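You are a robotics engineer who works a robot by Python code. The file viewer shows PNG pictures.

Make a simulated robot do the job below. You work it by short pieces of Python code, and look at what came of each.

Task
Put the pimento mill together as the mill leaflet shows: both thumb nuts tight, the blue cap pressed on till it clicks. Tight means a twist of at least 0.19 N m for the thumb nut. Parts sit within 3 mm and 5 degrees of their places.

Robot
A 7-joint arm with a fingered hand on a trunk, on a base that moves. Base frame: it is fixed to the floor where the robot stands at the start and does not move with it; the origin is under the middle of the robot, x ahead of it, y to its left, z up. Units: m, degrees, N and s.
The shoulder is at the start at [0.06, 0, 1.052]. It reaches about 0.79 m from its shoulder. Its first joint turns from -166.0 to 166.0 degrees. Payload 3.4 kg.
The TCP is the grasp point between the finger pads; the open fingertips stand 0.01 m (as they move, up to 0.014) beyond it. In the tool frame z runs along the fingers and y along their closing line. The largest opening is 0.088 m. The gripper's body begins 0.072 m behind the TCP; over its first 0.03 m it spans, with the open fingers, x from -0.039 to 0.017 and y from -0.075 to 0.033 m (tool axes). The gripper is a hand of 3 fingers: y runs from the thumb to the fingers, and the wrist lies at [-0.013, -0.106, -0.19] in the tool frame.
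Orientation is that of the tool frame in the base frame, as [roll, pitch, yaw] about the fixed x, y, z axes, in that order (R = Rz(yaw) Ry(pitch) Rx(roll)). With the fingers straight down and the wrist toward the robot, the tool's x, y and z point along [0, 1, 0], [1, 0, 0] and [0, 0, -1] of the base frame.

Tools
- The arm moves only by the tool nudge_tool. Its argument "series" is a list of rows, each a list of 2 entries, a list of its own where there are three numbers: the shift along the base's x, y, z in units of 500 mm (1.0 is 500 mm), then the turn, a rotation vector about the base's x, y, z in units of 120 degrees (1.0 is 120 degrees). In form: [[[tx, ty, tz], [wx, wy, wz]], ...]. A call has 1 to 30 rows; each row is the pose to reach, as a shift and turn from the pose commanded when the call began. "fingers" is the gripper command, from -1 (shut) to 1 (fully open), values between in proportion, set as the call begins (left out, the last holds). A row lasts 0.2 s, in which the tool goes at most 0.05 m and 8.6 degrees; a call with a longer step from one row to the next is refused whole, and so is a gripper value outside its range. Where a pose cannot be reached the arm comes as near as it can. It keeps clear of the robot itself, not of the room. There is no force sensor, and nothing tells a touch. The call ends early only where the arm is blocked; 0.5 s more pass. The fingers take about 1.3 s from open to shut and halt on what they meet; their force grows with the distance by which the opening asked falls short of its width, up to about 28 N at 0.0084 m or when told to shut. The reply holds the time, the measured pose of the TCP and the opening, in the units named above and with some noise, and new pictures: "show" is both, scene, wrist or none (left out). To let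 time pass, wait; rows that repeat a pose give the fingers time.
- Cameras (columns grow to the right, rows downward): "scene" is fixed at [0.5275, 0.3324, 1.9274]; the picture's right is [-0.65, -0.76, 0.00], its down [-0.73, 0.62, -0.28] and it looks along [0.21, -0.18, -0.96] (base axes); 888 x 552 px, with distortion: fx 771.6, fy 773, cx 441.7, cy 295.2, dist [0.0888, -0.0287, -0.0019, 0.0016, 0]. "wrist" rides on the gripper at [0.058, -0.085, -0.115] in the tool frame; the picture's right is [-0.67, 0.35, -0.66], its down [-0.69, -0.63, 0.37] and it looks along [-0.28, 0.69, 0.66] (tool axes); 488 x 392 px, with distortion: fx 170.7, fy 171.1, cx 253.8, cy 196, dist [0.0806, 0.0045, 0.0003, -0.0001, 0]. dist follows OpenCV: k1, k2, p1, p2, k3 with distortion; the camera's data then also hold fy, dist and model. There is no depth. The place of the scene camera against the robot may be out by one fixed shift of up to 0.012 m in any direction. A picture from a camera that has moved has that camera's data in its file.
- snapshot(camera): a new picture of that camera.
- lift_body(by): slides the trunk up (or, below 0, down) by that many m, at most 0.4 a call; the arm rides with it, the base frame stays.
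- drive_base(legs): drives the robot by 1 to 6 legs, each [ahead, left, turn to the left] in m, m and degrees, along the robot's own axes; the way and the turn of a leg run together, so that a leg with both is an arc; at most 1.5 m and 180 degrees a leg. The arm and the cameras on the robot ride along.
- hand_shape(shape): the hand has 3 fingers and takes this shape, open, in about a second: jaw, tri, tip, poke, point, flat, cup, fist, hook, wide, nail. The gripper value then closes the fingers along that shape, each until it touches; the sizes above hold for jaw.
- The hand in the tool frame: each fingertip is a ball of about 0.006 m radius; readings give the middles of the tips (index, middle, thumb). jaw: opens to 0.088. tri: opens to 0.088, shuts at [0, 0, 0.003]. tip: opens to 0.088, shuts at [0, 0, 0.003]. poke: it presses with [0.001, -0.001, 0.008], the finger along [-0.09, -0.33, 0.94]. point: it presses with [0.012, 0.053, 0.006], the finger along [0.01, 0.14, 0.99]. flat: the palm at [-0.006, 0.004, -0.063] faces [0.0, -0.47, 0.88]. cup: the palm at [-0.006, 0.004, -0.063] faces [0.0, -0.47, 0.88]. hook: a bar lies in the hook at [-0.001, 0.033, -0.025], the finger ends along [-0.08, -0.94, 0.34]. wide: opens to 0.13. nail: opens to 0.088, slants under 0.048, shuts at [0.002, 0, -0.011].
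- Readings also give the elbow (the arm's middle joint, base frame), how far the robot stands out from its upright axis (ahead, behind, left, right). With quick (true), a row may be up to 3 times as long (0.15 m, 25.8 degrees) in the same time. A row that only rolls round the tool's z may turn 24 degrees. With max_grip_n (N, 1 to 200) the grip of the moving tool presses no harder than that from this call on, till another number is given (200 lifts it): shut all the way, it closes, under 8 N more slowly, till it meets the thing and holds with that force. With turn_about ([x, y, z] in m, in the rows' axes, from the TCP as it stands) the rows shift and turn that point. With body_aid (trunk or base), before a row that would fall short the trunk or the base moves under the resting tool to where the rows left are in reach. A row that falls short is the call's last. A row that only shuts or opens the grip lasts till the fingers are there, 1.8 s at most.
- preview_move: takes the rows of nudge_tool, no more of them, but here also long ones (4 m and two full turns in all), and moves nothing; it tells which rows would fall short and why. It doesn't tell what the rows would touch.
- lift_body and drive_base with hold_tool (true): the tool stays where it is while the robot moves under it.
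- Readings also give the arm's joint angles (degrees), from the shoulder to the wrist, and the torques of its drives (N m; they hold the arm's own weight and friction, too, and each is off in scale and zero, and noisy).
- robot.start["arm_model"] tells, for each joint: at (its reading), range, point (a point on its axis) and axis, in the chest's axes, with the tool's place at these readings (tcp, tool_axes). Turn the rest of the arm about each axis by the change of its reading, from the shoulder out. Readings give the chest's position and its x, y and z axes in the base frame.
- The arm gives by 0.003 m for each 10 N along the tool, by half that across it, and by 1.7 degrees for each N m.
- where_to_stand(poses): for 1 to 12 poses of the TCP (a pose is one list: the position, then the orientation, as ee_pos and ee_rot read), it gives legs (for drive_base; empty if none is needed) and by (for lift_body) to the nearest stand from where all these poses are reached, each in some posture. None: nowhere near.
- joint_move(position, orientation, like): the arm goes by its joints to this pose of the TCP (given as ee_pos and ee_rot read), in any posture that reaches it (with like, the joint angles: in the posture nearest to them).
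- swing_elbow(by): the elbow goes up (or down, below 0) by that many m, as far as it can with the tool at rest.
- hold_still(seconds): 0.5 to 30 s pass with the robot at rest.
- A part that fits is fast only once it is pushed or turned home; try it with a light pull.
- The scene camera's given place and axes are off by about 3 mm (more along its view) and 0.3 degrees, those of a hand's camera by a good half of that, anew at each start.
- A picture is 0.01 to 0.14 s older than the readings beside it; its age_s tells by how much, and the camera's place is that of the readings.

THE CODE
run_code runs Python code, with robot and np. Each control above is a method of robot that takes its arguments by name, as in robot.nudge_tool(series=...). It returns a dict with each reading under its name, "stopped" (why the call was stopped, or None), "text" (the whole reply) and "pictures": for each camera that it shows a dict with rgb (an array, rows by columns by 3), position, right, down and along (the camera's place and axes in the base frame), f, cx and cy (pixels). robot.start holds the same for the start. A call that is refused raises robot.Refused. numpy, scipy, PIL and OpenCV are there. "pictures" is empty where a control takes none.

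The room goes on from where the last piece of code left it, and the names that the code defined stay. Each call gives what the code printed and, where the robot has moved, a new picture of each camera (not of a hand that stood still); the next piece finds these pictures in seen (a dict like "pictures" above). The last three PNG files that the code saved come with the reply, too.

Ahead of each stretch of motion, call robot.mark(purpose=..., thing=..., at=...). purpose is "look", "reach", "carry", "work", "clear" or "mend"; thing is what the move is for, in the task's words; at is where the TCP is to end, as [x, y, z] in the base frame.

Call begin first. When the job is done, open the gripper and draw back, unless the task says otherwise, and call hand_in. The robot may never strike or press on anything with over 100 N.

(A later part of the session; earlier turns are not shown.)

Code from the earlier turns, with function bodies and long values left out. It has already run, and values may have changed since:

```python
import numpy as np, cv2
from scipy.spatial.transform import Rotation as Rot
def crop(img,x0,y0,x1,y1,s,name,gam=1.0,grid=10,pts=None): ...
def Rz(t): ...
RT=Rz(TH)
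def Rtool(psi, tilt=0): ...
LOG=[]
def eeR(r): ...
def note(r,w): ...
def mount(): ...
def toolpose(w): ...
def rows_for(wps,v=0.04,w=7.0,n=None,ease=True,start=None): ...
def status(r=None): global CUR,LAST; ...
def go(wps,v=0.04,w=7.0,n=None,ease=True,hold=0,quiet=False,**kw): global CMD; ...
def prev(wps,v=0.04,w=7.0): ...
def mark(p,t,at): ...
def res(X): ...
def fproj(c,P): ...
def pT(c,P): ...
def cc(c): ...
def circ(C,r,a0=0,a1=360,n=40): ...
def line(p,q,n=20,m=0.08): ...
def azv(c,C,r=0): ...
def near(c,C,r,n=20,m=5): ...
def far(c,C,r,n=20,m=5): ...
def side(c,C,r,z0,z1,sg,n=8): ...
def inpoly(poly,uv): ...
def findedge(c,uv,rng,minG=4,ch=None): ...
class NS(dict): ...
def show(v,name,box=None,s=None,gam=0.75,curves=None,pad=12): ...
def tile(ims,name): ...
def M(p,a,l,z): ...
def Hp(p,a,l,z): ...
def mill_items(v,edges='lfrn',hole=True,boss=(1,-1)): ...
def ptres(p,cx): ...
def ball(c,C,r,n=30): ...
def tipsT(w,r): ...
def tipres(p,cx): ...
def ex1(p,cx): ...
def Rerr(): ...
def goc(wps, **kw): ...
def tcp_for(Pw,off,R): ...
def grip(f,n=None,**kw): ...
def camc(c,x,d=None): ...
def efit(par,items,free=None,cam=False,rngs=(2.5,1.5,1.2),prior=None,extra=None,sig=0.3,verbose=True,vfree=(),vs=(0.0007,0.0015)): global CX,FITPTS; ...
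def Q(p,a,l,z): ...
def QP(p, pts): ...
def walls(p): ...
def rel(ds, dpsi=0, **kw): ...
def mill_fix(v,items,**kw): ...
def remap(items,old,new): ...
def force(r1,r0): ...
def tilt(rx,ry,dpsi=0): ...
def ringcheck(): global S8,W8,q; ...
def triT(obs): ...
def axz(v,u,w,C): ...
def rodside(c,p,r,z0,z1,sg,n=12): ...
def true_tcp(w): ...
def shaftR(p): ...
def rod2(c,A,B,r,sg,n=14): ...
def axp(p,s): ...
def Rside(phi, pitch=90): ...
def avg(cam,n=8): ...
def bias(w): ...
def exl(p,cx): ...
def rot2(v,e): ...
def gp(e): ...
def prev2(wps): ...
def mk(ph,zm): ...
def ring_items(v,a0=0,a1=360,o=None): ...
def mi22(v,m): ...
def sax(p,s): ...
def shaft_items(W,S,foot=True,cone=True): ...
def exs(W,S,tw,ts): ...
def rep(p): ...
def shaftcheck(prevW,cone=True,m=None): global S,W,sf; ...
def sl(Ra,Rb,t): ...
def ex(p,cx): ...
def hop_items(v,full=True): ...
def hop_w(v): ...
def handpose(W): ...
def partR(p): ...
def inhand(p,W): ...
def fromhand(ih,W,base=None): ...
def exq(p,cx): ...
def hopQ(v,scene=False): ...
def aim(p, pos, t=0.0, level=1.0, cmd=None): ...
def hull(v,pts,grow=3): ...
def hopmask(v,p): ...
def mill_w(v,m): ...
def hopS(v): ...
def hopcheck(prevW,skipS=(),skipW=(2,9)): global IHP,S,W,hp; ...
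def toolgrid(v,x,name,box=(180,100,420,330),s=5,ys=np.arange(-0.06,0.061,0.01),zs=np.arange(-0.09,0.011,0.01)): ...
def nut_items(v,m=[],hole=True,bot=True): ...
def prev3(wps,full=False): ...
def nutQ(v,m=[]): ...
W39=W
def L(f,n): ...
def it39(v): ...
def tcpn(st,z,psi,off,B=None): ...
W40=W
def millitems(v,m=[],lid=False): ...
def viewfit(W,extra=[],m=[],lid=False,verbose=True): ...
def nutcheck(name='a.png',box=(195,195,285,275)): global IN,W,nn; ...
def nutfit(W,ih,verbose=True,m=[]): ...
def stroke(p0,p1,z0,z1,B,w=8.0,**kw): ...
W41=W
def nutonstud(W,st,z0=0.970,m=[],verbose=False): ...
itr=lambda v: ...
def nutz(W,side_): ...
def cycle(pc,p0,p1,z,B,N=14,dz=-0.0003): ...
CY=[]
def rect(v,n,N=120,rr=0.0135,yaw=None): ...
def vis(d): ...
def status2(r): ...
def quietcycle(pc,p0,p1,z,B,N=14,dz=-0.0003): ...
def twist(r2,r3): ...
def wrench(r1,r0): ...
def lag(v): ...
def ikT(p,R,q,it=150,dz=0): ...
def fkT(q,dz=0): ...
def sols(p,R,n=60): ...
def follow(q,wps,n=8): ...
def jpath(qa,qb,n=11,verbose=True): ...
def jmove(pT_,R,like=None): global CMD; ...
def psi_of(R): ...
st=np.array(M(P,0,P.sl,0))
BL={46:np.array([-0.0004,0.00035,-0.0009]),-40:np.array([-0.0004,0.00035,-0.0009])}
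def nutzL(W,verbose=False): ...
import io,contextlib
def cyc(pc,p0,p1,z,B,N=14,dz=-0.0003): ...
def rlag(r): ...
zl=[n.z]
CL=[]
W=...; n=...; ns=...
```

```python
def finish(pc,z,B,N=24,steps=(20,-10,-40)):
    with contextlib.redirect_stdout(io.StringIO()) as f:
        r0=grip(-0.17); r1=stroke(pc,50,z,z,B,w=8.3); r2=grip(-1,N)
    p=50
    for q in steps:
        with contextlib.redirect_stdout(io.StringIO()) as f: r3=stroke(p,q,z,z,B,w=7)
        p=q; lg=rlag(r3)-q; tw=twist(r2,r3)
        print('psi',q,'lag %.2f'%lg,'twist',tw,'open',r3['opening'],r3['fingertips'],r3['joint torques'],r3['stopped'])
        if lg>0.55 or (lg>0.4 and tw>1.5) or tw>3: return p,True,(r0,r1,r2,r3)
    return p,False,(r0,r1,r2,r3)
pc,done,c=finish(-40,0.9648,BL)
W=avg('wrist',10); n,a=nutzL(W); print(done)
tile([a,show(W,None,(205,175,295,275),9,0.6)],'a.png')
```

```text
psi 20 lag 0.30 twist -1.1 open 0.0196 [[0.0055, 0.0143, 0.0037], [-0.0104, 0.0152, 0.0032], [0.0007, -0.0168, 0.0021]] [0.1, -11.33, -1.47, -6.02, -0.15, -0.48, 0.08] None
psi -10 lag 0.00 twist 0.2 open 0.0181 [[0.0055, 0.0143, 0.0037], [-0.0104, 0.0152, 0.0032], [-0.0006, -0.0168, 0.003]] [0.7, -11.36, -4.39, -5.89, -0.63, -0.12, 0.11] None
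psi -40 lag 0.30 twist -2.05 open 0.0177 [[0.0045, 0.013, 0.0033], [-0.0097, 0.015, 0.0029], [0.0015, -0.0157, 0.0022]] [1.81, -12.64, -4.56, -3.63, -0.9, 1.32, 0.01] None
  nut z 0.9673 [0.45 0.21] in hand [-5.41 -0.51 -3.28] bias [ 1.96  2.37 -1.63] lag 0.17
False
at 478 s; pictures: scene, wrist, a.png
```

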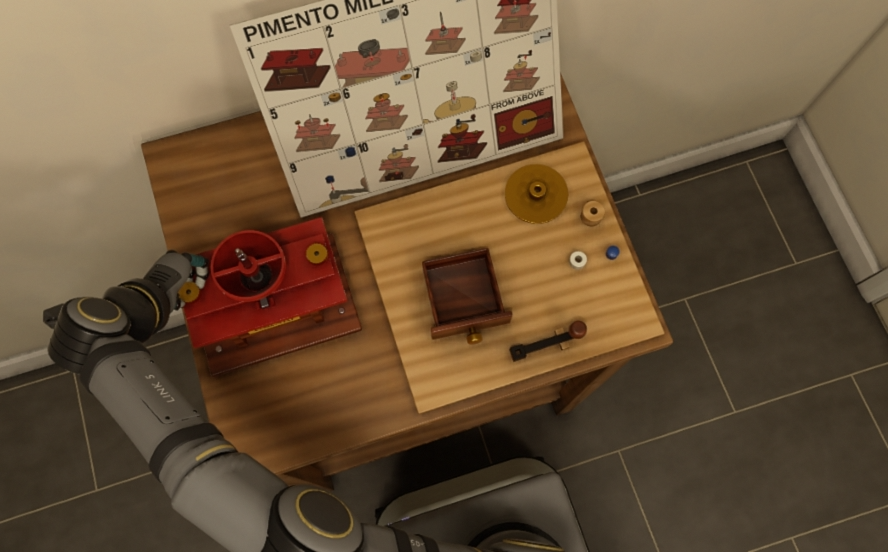

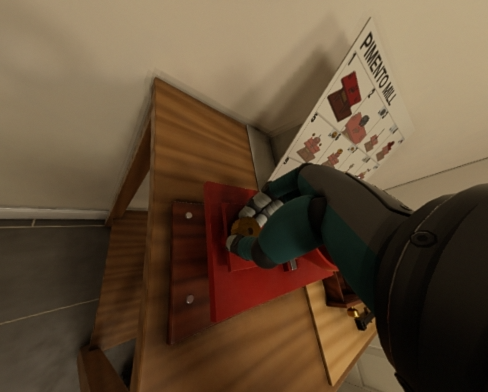

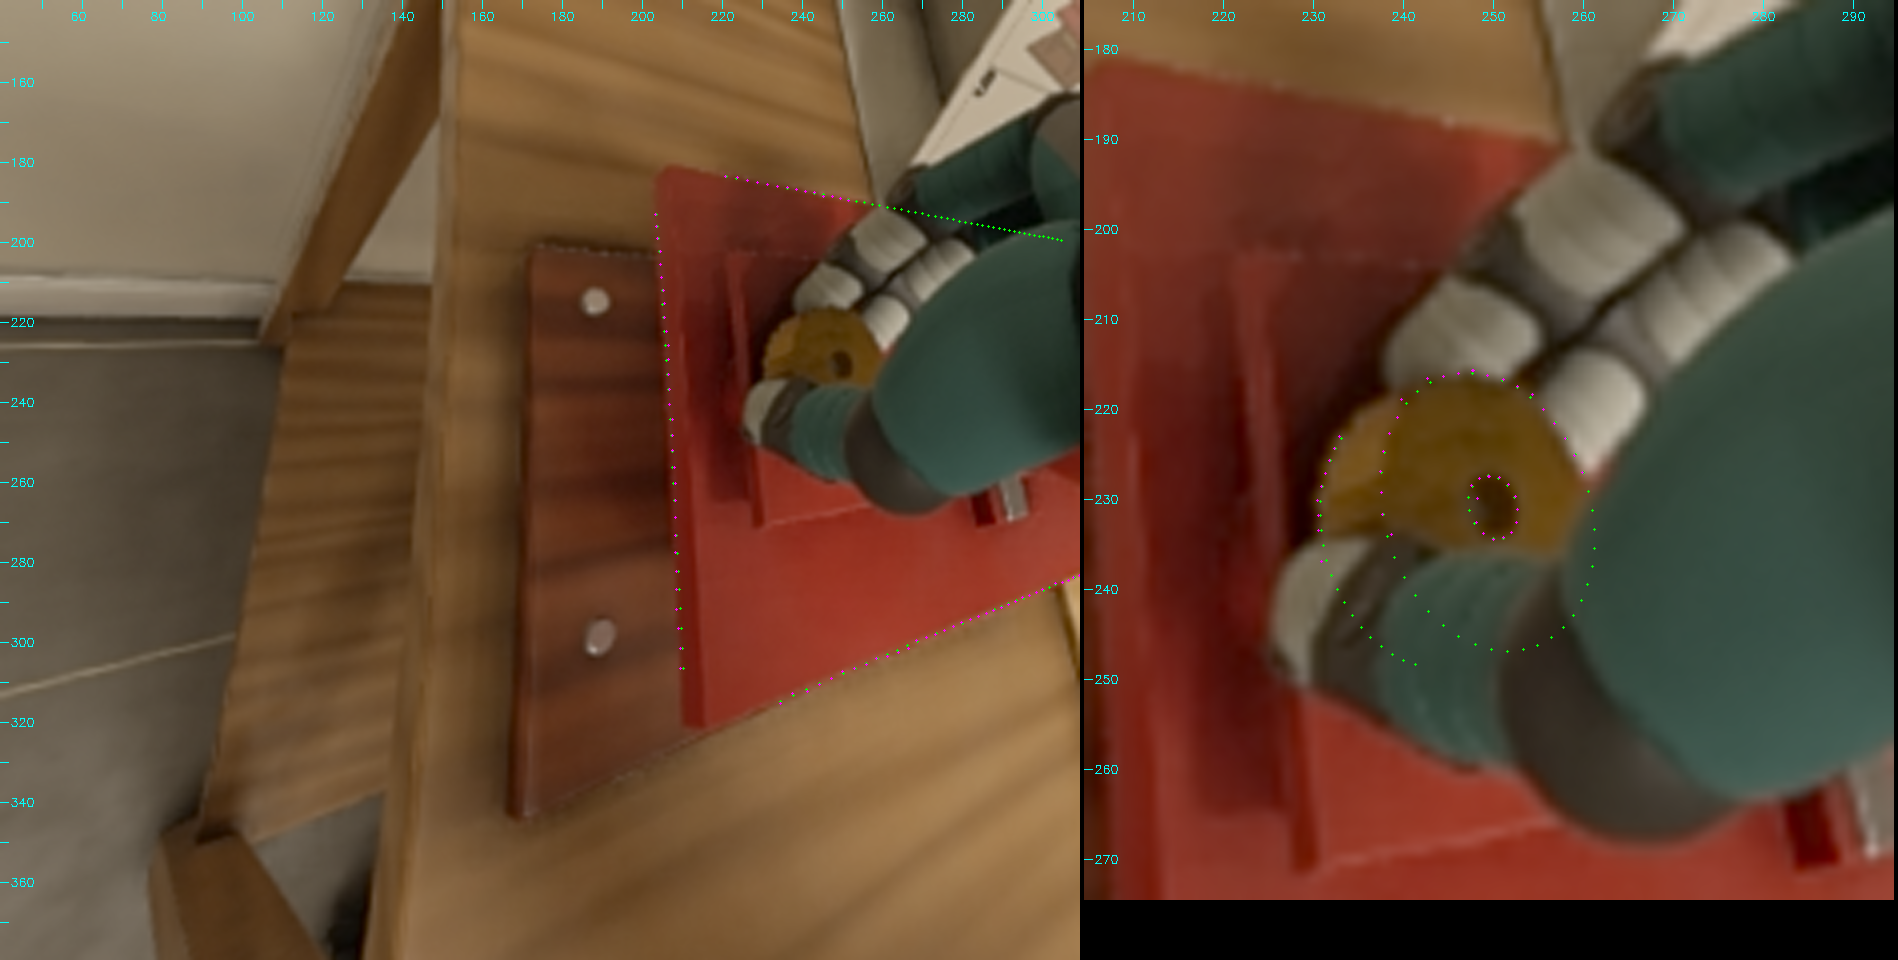

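```python
off=np.array([-0.0018,-0.0003,0])
pc,done,c=finish(-40,0.9648,BL,N=21,steps=(25,0,-20,-40))
W=avg('wrist',10); n,a=nutzL(W); print(done)
tile([a,show(W,None,(205,175,295,275),9,0.6)],'a.png')
```

```text
psi 25 lag 0.40 twist 5.6 open 0.018 [[0.0052, 0.0139, 0.0026], [-0.0091, 0.0159, 0.0027], [-0.0042, -0.0163, 0.0029]] [2.21, -11.06, -3.16, -5.8, -0.53, -0.46, 0.1] None
  nut z 0.9666 [-0.    0.19] in hand [-3.67 -0.65 -4.09] bias [-0.92  2.37 -3.16] lag 0.34
True
at 485 s; pictures: scene, wrist, a.png
```

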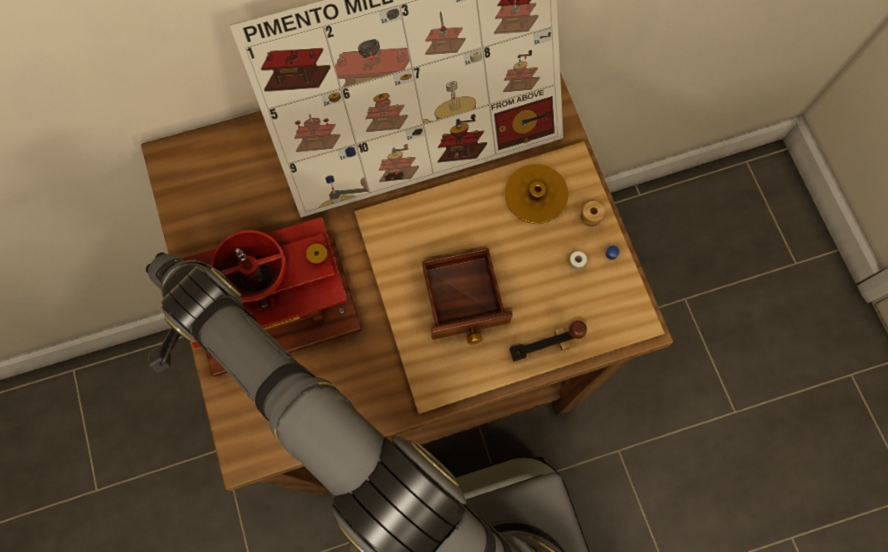

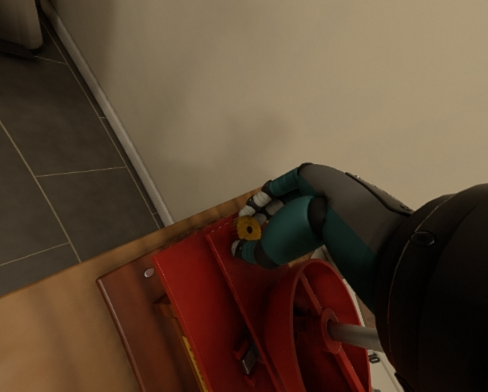

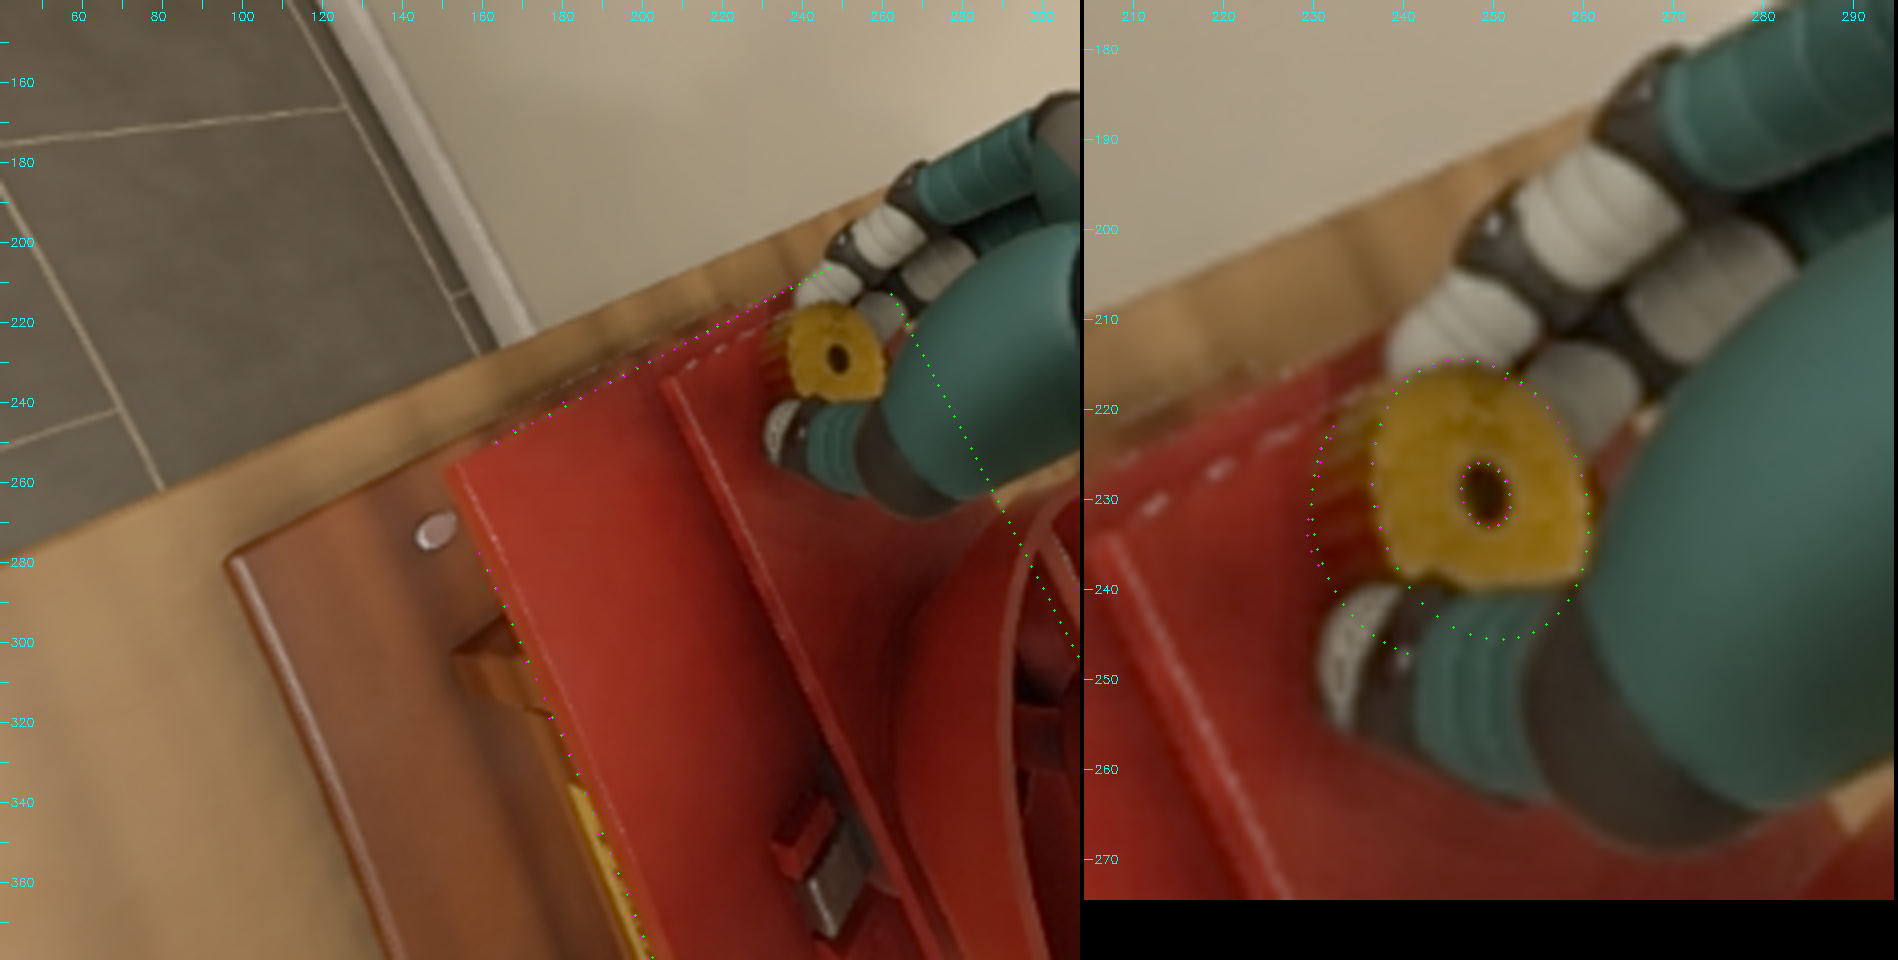

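```python
r3=stroke(25,10,0.9648,0.9648,BL,w=4)
print('lag',rlag(r3)-10,'twist',twist(c[2],r3))
W=avg('wrist',10); n,a=nutzL(W)
show(W,'a.png',(205,175,295,275),9,0.6)
```

```text
t 486.6 stop None T [-0.0088  0.0899  0.9654] psi 10.53 zax [-0.0008  0.0015 -1.    ] err(mm) [-0.98  2.49 -0.31] open 0.0179
   q [-53.0, 31.0, -23.6, 88.1, -6.0, 29.1, 29.9] tau [2.33, -11.11, -4.7, -5.81, -0.59, -0.07, 0.19] tips [[0.0052, 0.0139, 0.0026], [-0.0091, 0.0159, 0.0027], [-0.0023, -0.0168, 0.0017]] trunk [-0.529, 0.061]
lag 0.49999999999999645 twist 3.7
  nut z 0.9681 [0.29 0.97] in hand [-4.49  0.6  -2.21] bias [-1.51  3.8   0.15] lag 0.62
at 487 s; pictures: scene, wrist, a.png
```

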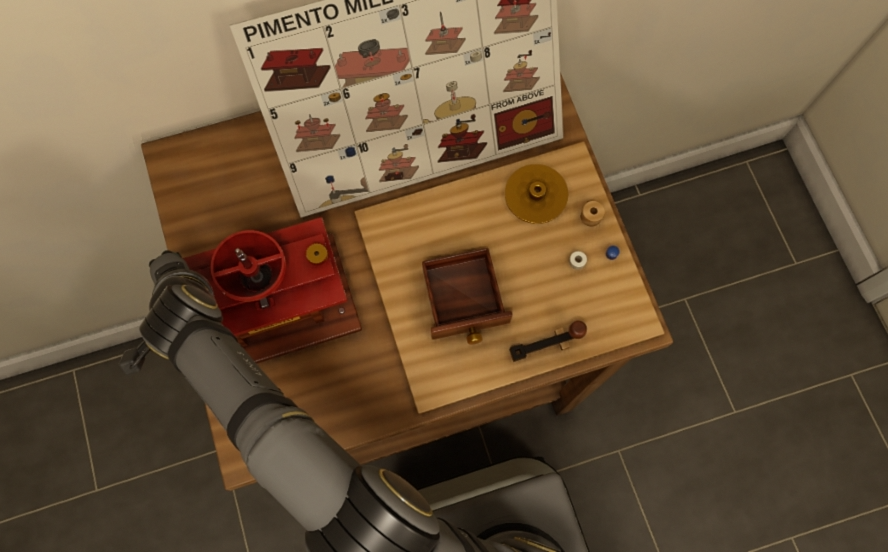

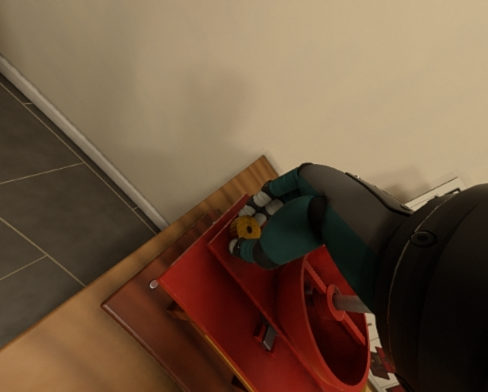

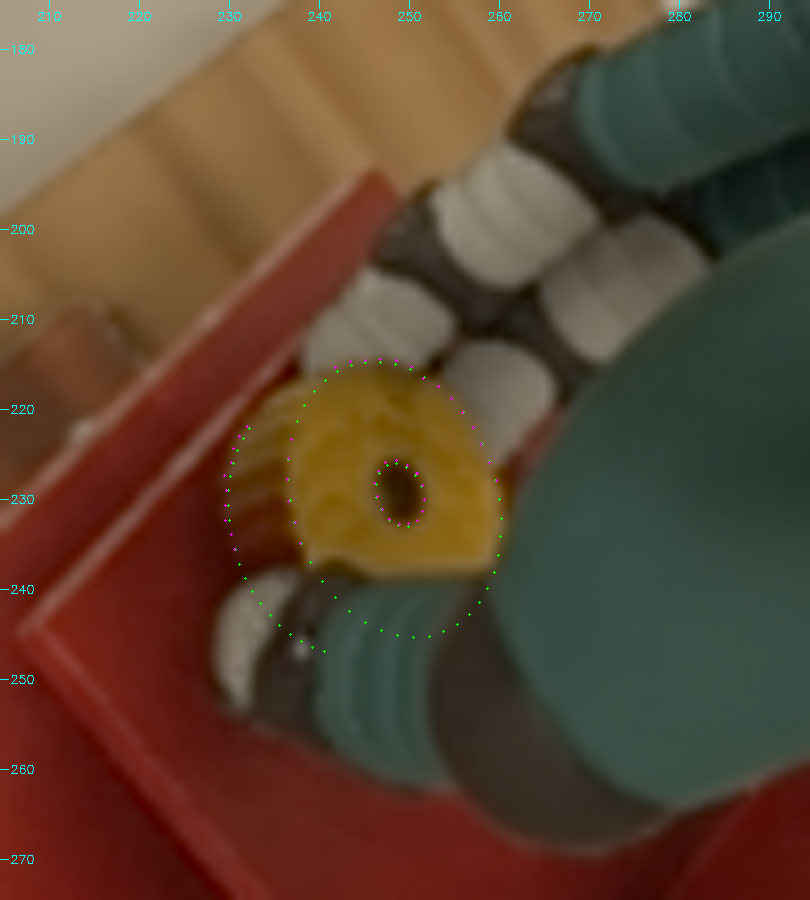

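```python
r3=stroke(10,-4,0.9648,0.9648,BL,w=4,fingers=-1,max_grip_n=28)
print('lag',rlag(r3)+4,'twist',twist(c[2],r3))
W=avg('wrist',10); n,a=nutzL(W)
show(W,'a.png',(205,175,295,275),9,0.6)
```

```text
t 488.0 stop None T [-0.0001  0.0866  0.9661] psi -3.86 zax [ 0.0061  0.0004 -1.    ] err(mm) [ 7.21 -0.7   0.4 ] open 0.0059
   q [-61.1, 36.2, -32.8, 83.0, -9.1, 36.6, 48.2] tau [-2.64, -10.18, 0.17, -1.98, 0.29, 2.41, -0.18] tips [[0.0045, 0.0078, 0.0017], [-0.009, 0.008, 0.0034], [0.0122, 0.0098, -0.0083]] trunk [-0.529, 0.061]
lag 0.09930185731141794 twist -11.1
  nut z 0.9671 [0.24 0.42] in hand [-3.27 -6.77 -0.91] bias [6.4  1.8  0.56] lag 0.15
at 488 s; pictures: scene, wrist, a.png
```

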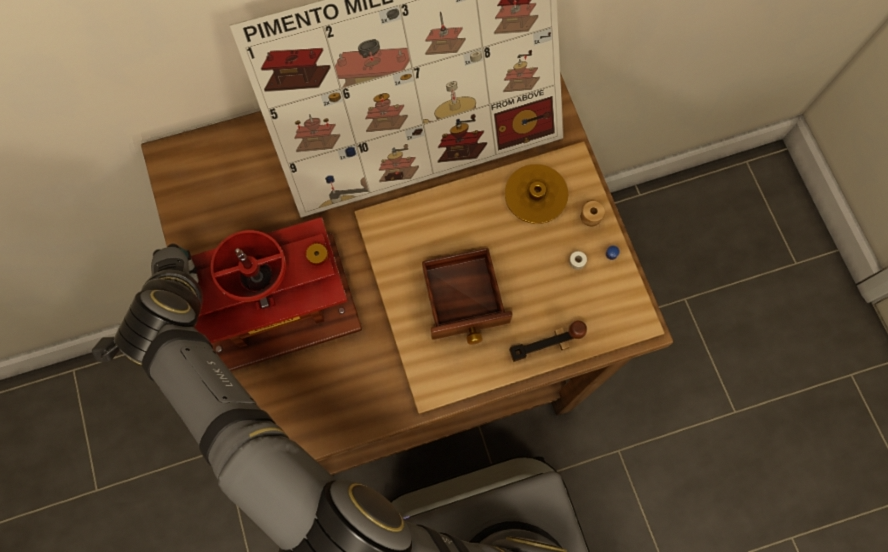

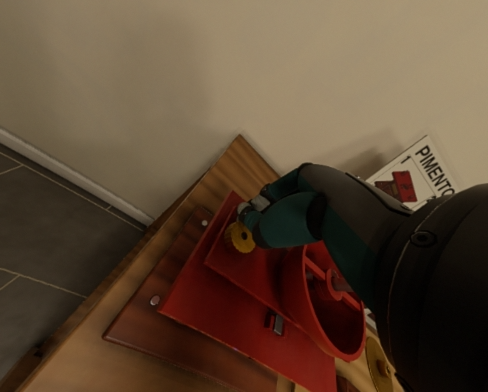

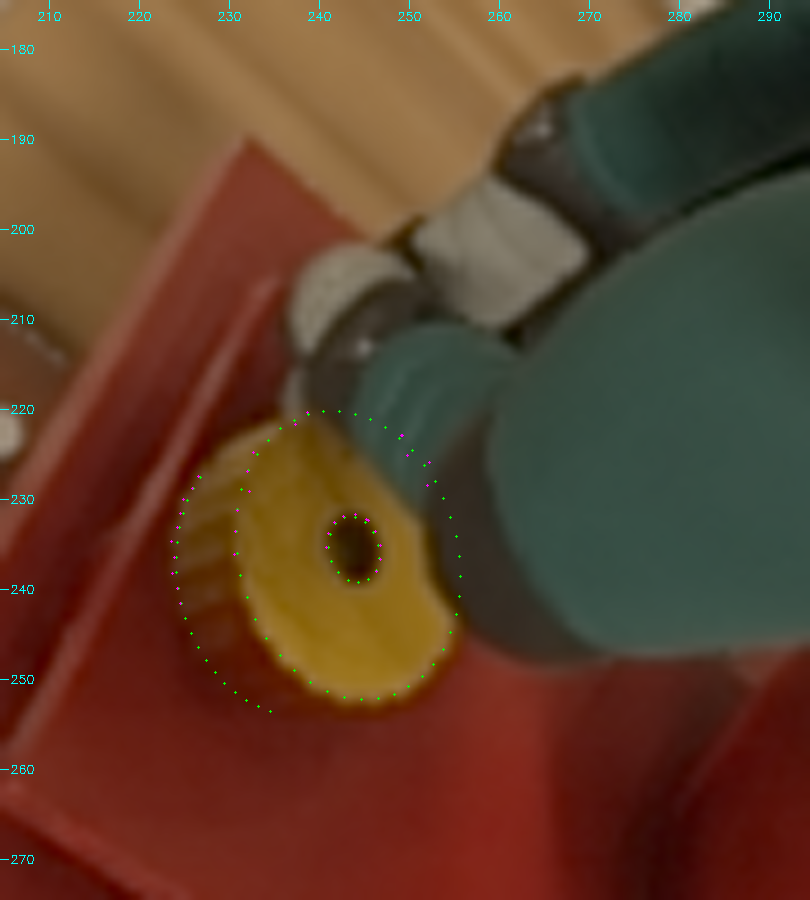

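```python
mark('mend','thumb nut',tcpn(st,0.9635,-4,off))
grip(-0.17)
off=np.array([-0.0024,-0.0003,0])
BL={46:np.array([-0.0004,0.0005,-0.0005]),-40:np.array([-0.0004,0.0005,-0.0005])}
r1=stroke(-4,12,0.9640,0.9637,BL)
W=avg('wrist',8); Wf=W
print(np.round(true_tcp(W),4))
crop(W,205,175,295,285,8,'a.png',0.6)
```

```text
t 489.7 stop None T [-0.0066  0.087   0.9656] psi -3.88 zax [-0.0005 -0.0044 -1.    ] err(mm) [ 0.72 -0.3  -0.13] open 0.0409
   q [-61.6, 35.9, -32.9, 83.6, -9.2, 36.9, 48.5] tau [0.09, -11.06, -1.46, -5.26, -0.09, -0.29, 0.01] tips [[0.0053, 0.0238, 0.0027], [-0.0086, 0.024, 0.0032], [-0.0009, -0.0272, 0.0026]] trunk [-0.529, 0.061]
t 490.8 stop None T [-0.0078  0.0893  0.9633] psi 11.96 zax [ 0.0011 -0.0037 -1.    ] err(mm) [ 0.2   1.51 -0.93] open 0.0377
   q [-51.8, 31.0, -22.4, 88.2, -6.0, 28.4, 28.1] tau [0.26, -10.59, -0.71, -4.62, 0.05, -0.25, -0.02] tips [[0.0053, 0.0238, 0.0027], [-0.0086, 0.024, 0.0032], [-0.0005, -0.0256, 0.0028]] trunk [-0.529, 0.061]
[-0.0078  0.0893  0.9633]
at 491 s; pictures: scene, wrist, a.png
```

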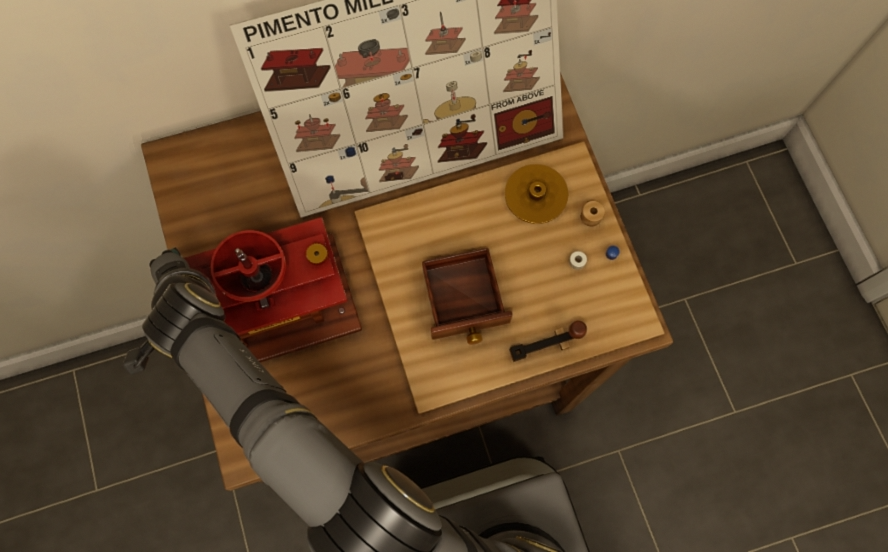

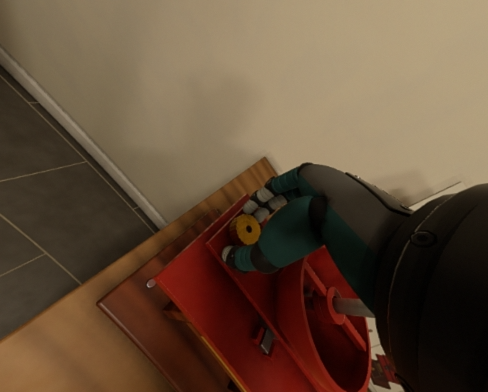

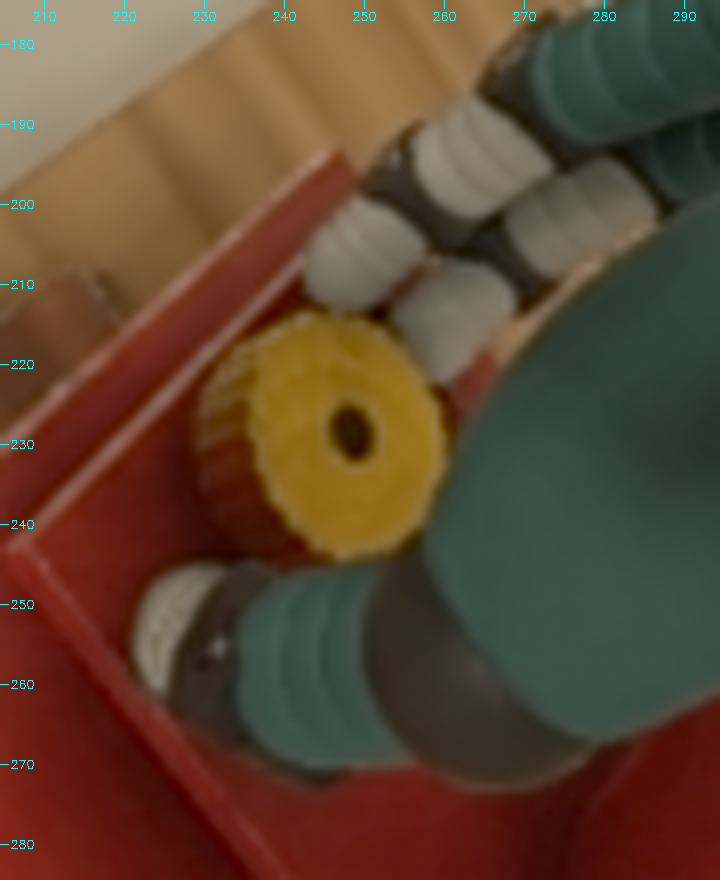

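```python
mark('work','thumb nut',tcpn(st,0.9637,-4,off))
r2=grip(-1,26)
r3=stroke(12,-4,0.9637,0.9637,BL,w=3)
print('lag',rlag(r3)+4,'twist',twist(r2,r3),wrench(r3,r1))
W=avg('wrist',10); n,a=nutzL(W)
show(W,'a.png',(205,175,295,275),9,0.6)
```

```text
t 491.7 stop None T [-0.0077  0.0892  0.9637] psi 11.95 zax [ 0.001  -0.0025 -1.    ] err(mm) [ 0.29  1.33 -0.48] open 0.0194
   q [-51.7, 30.9, -22.3, 88.2, -6.0, 28.5, 28.0] tau [-0.54, -9.68, -0.56, -4.27, 0.04, 0.13, -0.01] tips [[0.0045, 0.0171, 0.0042], [-0.0094, 0.0162, 0.0035], [0.0015, -0.0188, 0.0027]] trunk [-0.529, 0.061]
t 493.7 stop None T [-0.0075  0.088   0.9637] psi -3.71 zax [-0.0008 -0.0029 -1.    ] err(mm) [-0.17  0.25 -0.46] open 0.0159
   q [-62.8, 36.5, -34.5, 83.9, -7.2, 36.3, 47.2] tau [0.79, -9.98, -3.56, -4.73, -0.45, 0.06, 0.16] tips [[0.0079, 0.0131, 0.0032], [-0.0111, 0.0149, 0.0027], [-0.0023, -0.0171, 0.0017]] trunk [-0.529, 0.061]
lag 0.29999999999999094 twist 4.65 (array([-1.1899,  1.6546, -1.126 ]), array([0.3587, 0.172 , 0.5055]), array([0.716 , 0.5299, 0.521 , 0.1094, 0.1284, 0.0764]))
  nut z 0.9673 [0.09 0.37] in hand [-3.6   0.41 -3.95] bias [-0.96  2.11 -0.84] lag 0.29
at 494 s; pictures: scene, wrist, a.png
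```

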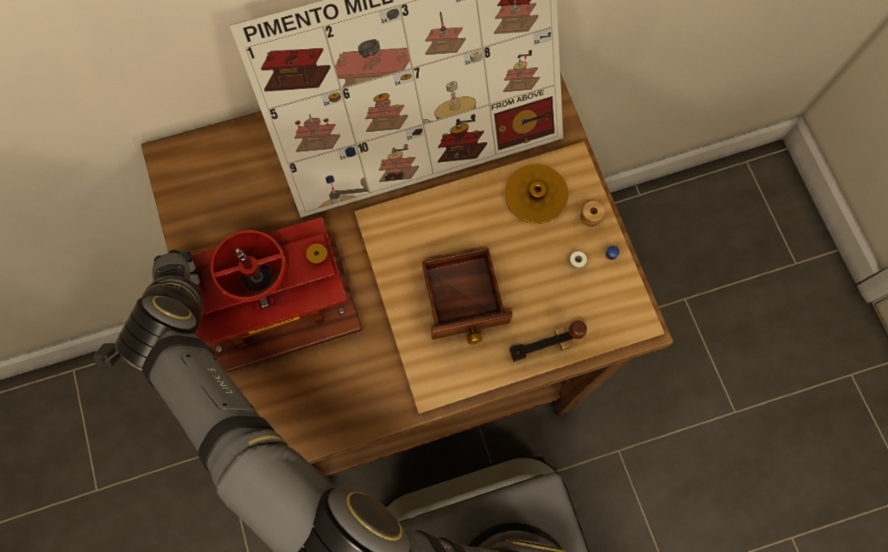

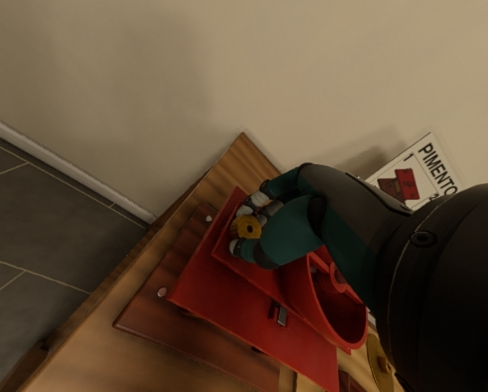

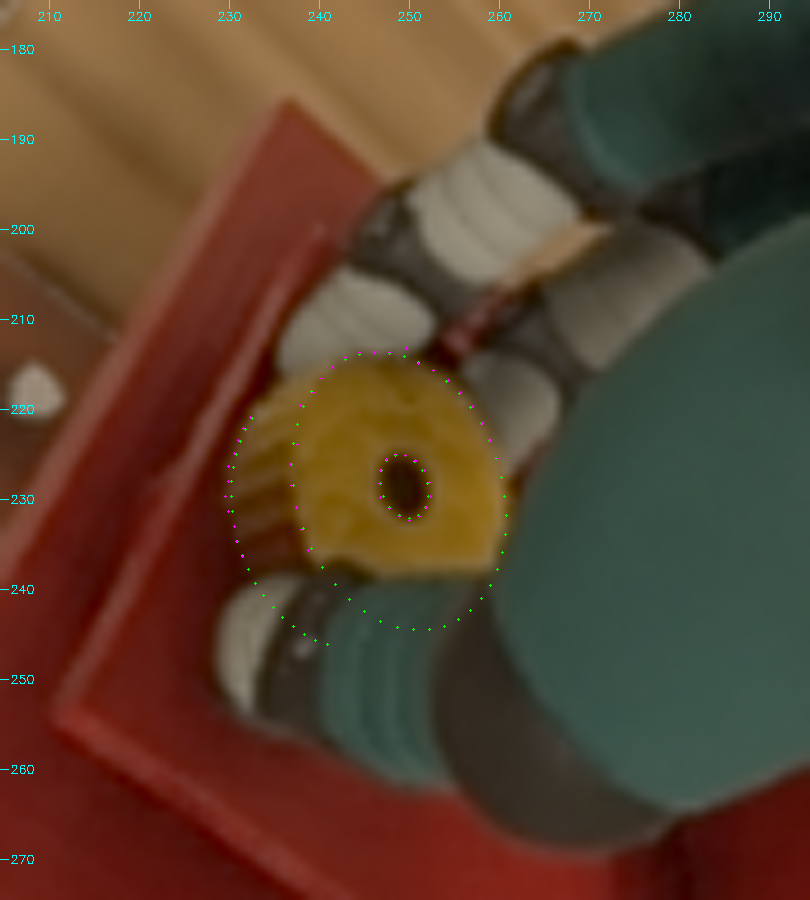

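```python
r4=stroke(-4,-14,0.9637,0.9637,BL,w=3)
Wl=avg('wrist',10); n,a=nutzL(Wl)
r5=grip(-0.17)
Wf=avg('wrist',10); n,a=nutzL(Wf)
print('lag',rlag(r4)+14,rlag(r5)+14,'twist',twist(r2,r4),wrench(r4,r5))
tile([crop(v,205,175,295,285,8,None,0.6) for v in(Wl,Wf)],'a.png')
```

```text
t 495.1 stop None T [-0.0067  0.0874  0.9634] psi -13.51 zax [-0.0015 -0.0054 -1.    ] err(mm) [ 0.16 -0.29 -0.77] open 0.0156
   q [-65.7, 40.5, -38.4, 79.5, -7.3, 43.2, 57.3] tau [0.81, -11.29, -3.93, -5.0, -0.44, 0.13, 0.18] tips [[0.0036, 0.0142, 0.0032], [-0.0099, 0.014, 0.0026], [0.0007, -0.0174, 0.002]] trunk [-0.529, 0.061]
  nut z 0.9677 [0.12 0.27] in hand [-3.39 -0.26 -3.86] bias [-0.11  1.73 -0.4 ] lag 0.54
t 496.3 stop None T [-0.0064  0.0871  0.9645] psi -13.95 zax [-0.0018 -0.0057 -1.    ] err(mm) [ 0.5  -0.58  0.33] open 0.0366
   q [-65.8, 40.7, -38.6, 79.2, -7.3, 43.6, 57.6] tau [-0.23, -11.02, -2.38, -4.99, -0.2, -0.22, 0.03] tips [[0.0054, 0.023, 0.0038], [-0.0098, 0.0242, 0.0026], [-0.0007, -0.026, 0.0013]] trunk [-0.529, 0.061]
  nut z 0.9679 [0.27 0.51] in hand [-2.98 -0.52 -3.6 ] bias [0.21 1.5  0.04] lag 0.11
lag 0.4999999999999929 0.1005235969147833 twist 0.1 (array([-0.1061,  1.8725, -1.6389]), array([ 0.0416, -0.023 ,  0.2696]), array([0.6988, 0.5298, 0.5053, 0.109 , 0.127 , 0.0764]))
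at 496 s; pictures: scene, wrist, a.png
```

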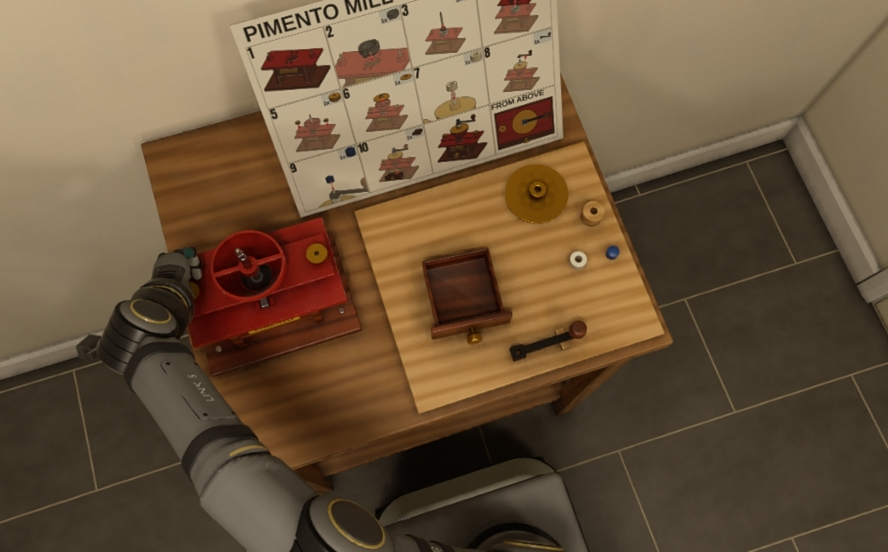

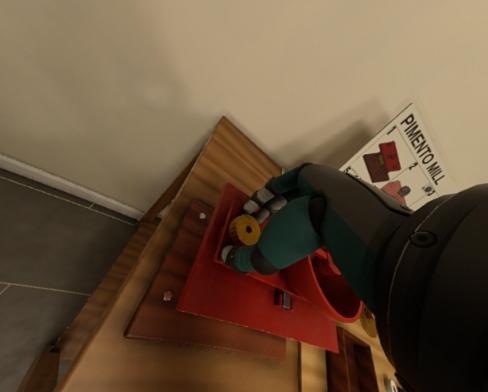

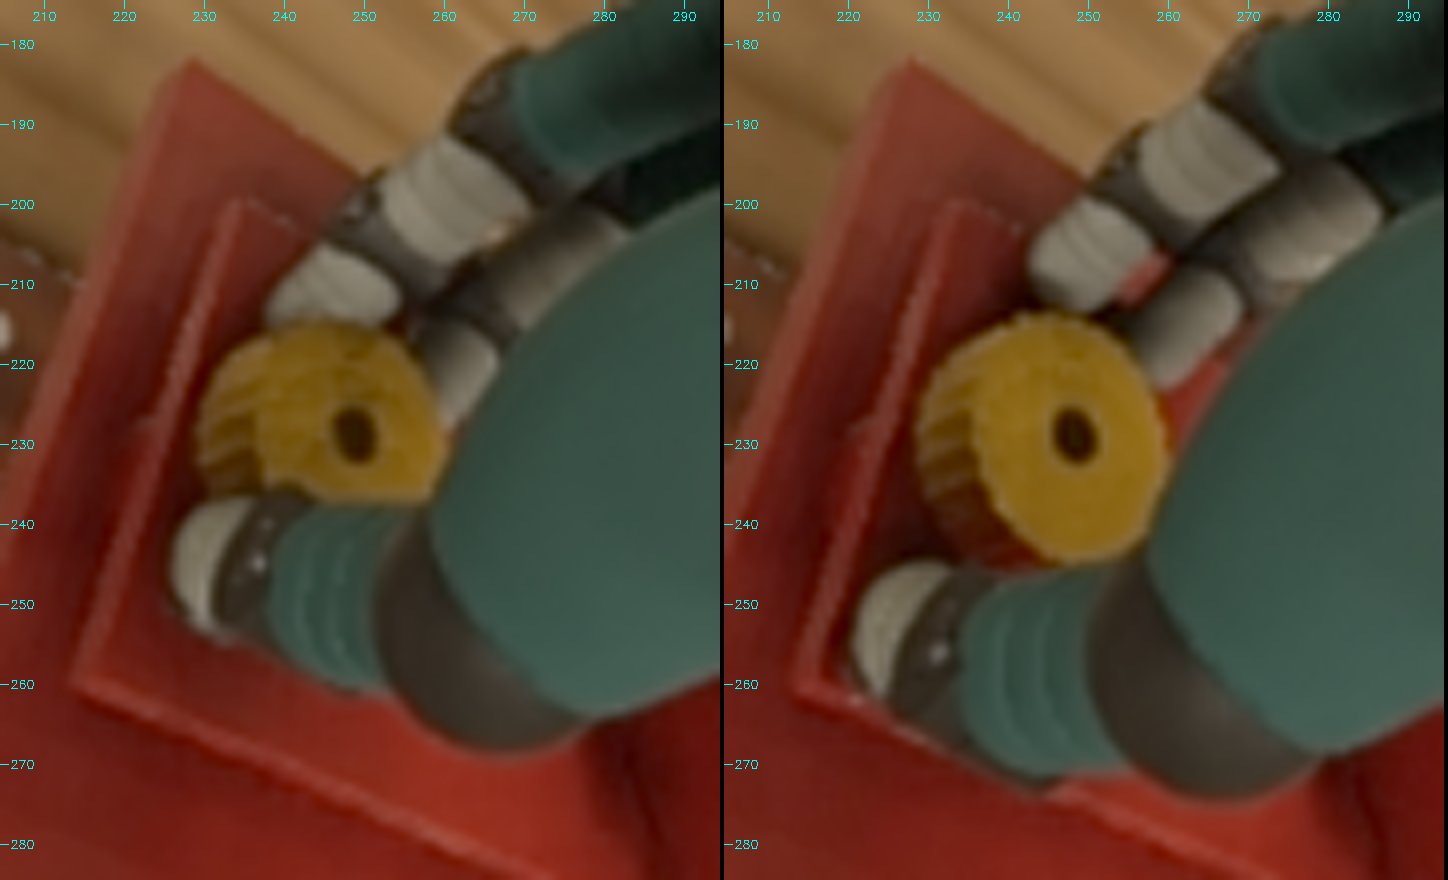

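```python
np.set_printoptions(linewidth=200,suppress=True)
def dt(a,b): return np.array(a['joint torques'])-np.array(b['joint torques'])
def dq(a,b): return np.array(a['joint angles'])-np.array(b['joint angles'])
def toolF(F,r): return (RT.T@Rot.from_euler('xyz',r['ee_rot'],degrees=True).as_matrix()).T@F
for name,Cs in(('right',[c for c in CY if len(c)==4][:-2]),('left',CL)):
    E=[];St=[]
    for i in range(len(Cs)-1):
        F,Mm,_=wrench(Cs[i][3],Cs[i+1][0]); E.append(np.r_[toolF(F,Cs[i][3]),Mm[2],rlag(Cs[i][3])-rlag(Cs[i+1][0]),dt(Cs[i][3],Cs[i+1][0])])
        F,Mm,_=wrench(Cs[i][2],Cs[i][1]); St.append(np.r_[toolF(F,Cs[i][2]),Mm[2],rlag(Cs[i][2])-rlag(Cs[i][1]),dt(Cs[i][2],Cs[i][1])])
    E=np.array(E);St=np.array(St)
    print(name,'end  mean',np.round(E.mean(0),2),'\n   sd',np.round(E.std(0),2)); print('   start mean',np.round(St.mean(0),2),'\n   sd',np.round(St.std(0),2))
    A=np.c_[np.ones(len(E)),E[:,:3]]
    for j,nm in((3,'Mz'),(4,'lag'),(11,'tau7')):
        co=np.linalg.lstsq(A,E[:,j],rcond=None)[0]; print('   ',nm,np.round(co,3),'res',np.round((E[:,j]-A@co).std(),3))
    print('   stroke dq',dq(Cs[3][3],Cs[3][2]))
F,Mm,_=wrench(r4,r5); print('final left',toolF(F,r4),Mm,dt(r4,r5),dq(r4,r5),dq(r4,r3))
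print(len(LOG),type(LOG[-1]))
```

```text
right end  mean [ 2.26 -0.56 -0.77  0.13 -0.    0.71 -0.49 -1.18  0.25  0.11 -0.66 -0.03] 
   sd [2.12 1.13 1.22 0.09 0.08 0.65 0.69 0.76 0.52 0.26 0.47 0.08]
   start mean [ 0.91  0.5   0.37  0.09 -0.03  0.64  0.68 -0.27 -0.32 -0.21 -0.09 -0.  ] 
   sd [0.56 1.41 1.03 0.09 0.06 0.4  0.42 0.3  0.43 0.1  0.2  0.04]
    Mz [ 0.038  0.013 -0.028 -0.056] res 0.061
    lag [-0.032  0.007 -0.013 -0.011] res 0.08
    tau7 [ 0.034 -0.031 -0.015 -0.003] res 0.025
   stroke dq [-30.9  20.3 -24.3  -8.4  -6.7 -28.8  90.4]
left end  mean [-0.03 -1.98 -0.06  0.1  -0.05  1.24  0.39 -0.86  0.11 -0.27  0.07  0.06] 
   sd [1.81 0.66 1.   0.08 0.07 0.52 0.71 0.4  0.73 0.15 0.37 0.06]
   start mean [ 0.16  0.28  0.61  0.12  0.01  0.08 -0.71 -0.31 -0.09 -0.08 -0.18  0.01] 
   sd [0.7  1.37 0.48 0.07 0.03 0.56 0.37 0.47 0.45 0.11 0.18 0.05]
    Mz [ 0.144 -0.018  0.026 -0.062] res 0.04
    lag [ 0.132  0.007  0.092 -0.016] res 0.042
    tau7 [ 0.081 -0.031  0.014 -0.018] res 0.027
   stroke dq [-48.7  20.3 -55.  -24.1 -20.5  35.8 115.5]
final left [ 1.7988 -0.5403  1.6358] [ 0.0416 -0.023   0.2696] [ 1.04 -0.27 -1.55 -0.01 -0.24  0.35  0.15] [ 0.1 -0.2  0.2  0.3  0.  -0.4 -0.3] [-2.9  4.  -3.9 -4.4 -0.1  6.9 10.1]
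234 <class 'tuple'>
at 496 s; pictures: none, as the robot has not moved
```

```python
SH=NS(dict(a=-0.0076,l=0.0003,t=0.0,zq=1.0407,zs=1.028,zt=1.053,hw=0.0034,rp=0.0027,rr=0.005,sa=0.0,sl=0.0,rt=0.0017))
def SQ(p,pts):
    pts=np.asarray(pts,float); q=pts.copy(); q[:,:2]=pts[:,:2]@Rz(p.t)[:2,:2].T+[p.a,p.l]+np.outer(pts[:,2]-1.04,[p.sa,p.sl]); return q
def sqc(p,z): return SQ(p,[[p.hw,p.hw,z],[-p.hw,p.hw,z],[-p.hw,-p.hw,z],[p.hw,-p.hw,z],[p.hw,p.hw,z]])
def shcurves(p,v):
    c=cc(v); out=[]
    for z in(p.zq,p.zs):
        k=sqc(p,z); out+=[line(k[i],k[i+1],8,0) for i in range(4)]
    out+=[SQ(p,circ((0,0,p.zs),p.rr)),SQ(p,circ((0,0,p.zq),p.rp,n=20)),SQ(p,circ((0,0,p.zt),p.rt,n=16))]
    for sg in(1,-1): out+=[rod2(c,sax2(p,p.zq),sax2(p,p.zt-0.002),p.rp,sg,8),rod2(c,sax2(p,0.999),sax2(p,p.zs),p.rr,sg,14)]
    return out
def sax2(p,z): return SQ(p,[[0,0,z]])[0]
ims=[]
for v,b,s in((W39,(95,185,165,255),9),(W41,(105,160,205,260),6),(W40,(215,80,290,155),8)):
    ims.append(show(v,None,b,s,0.7,curves=shcurves(SH,v)))
tile(ims,'a.png')
```

```text
at 496 s; pictures: a.png
```

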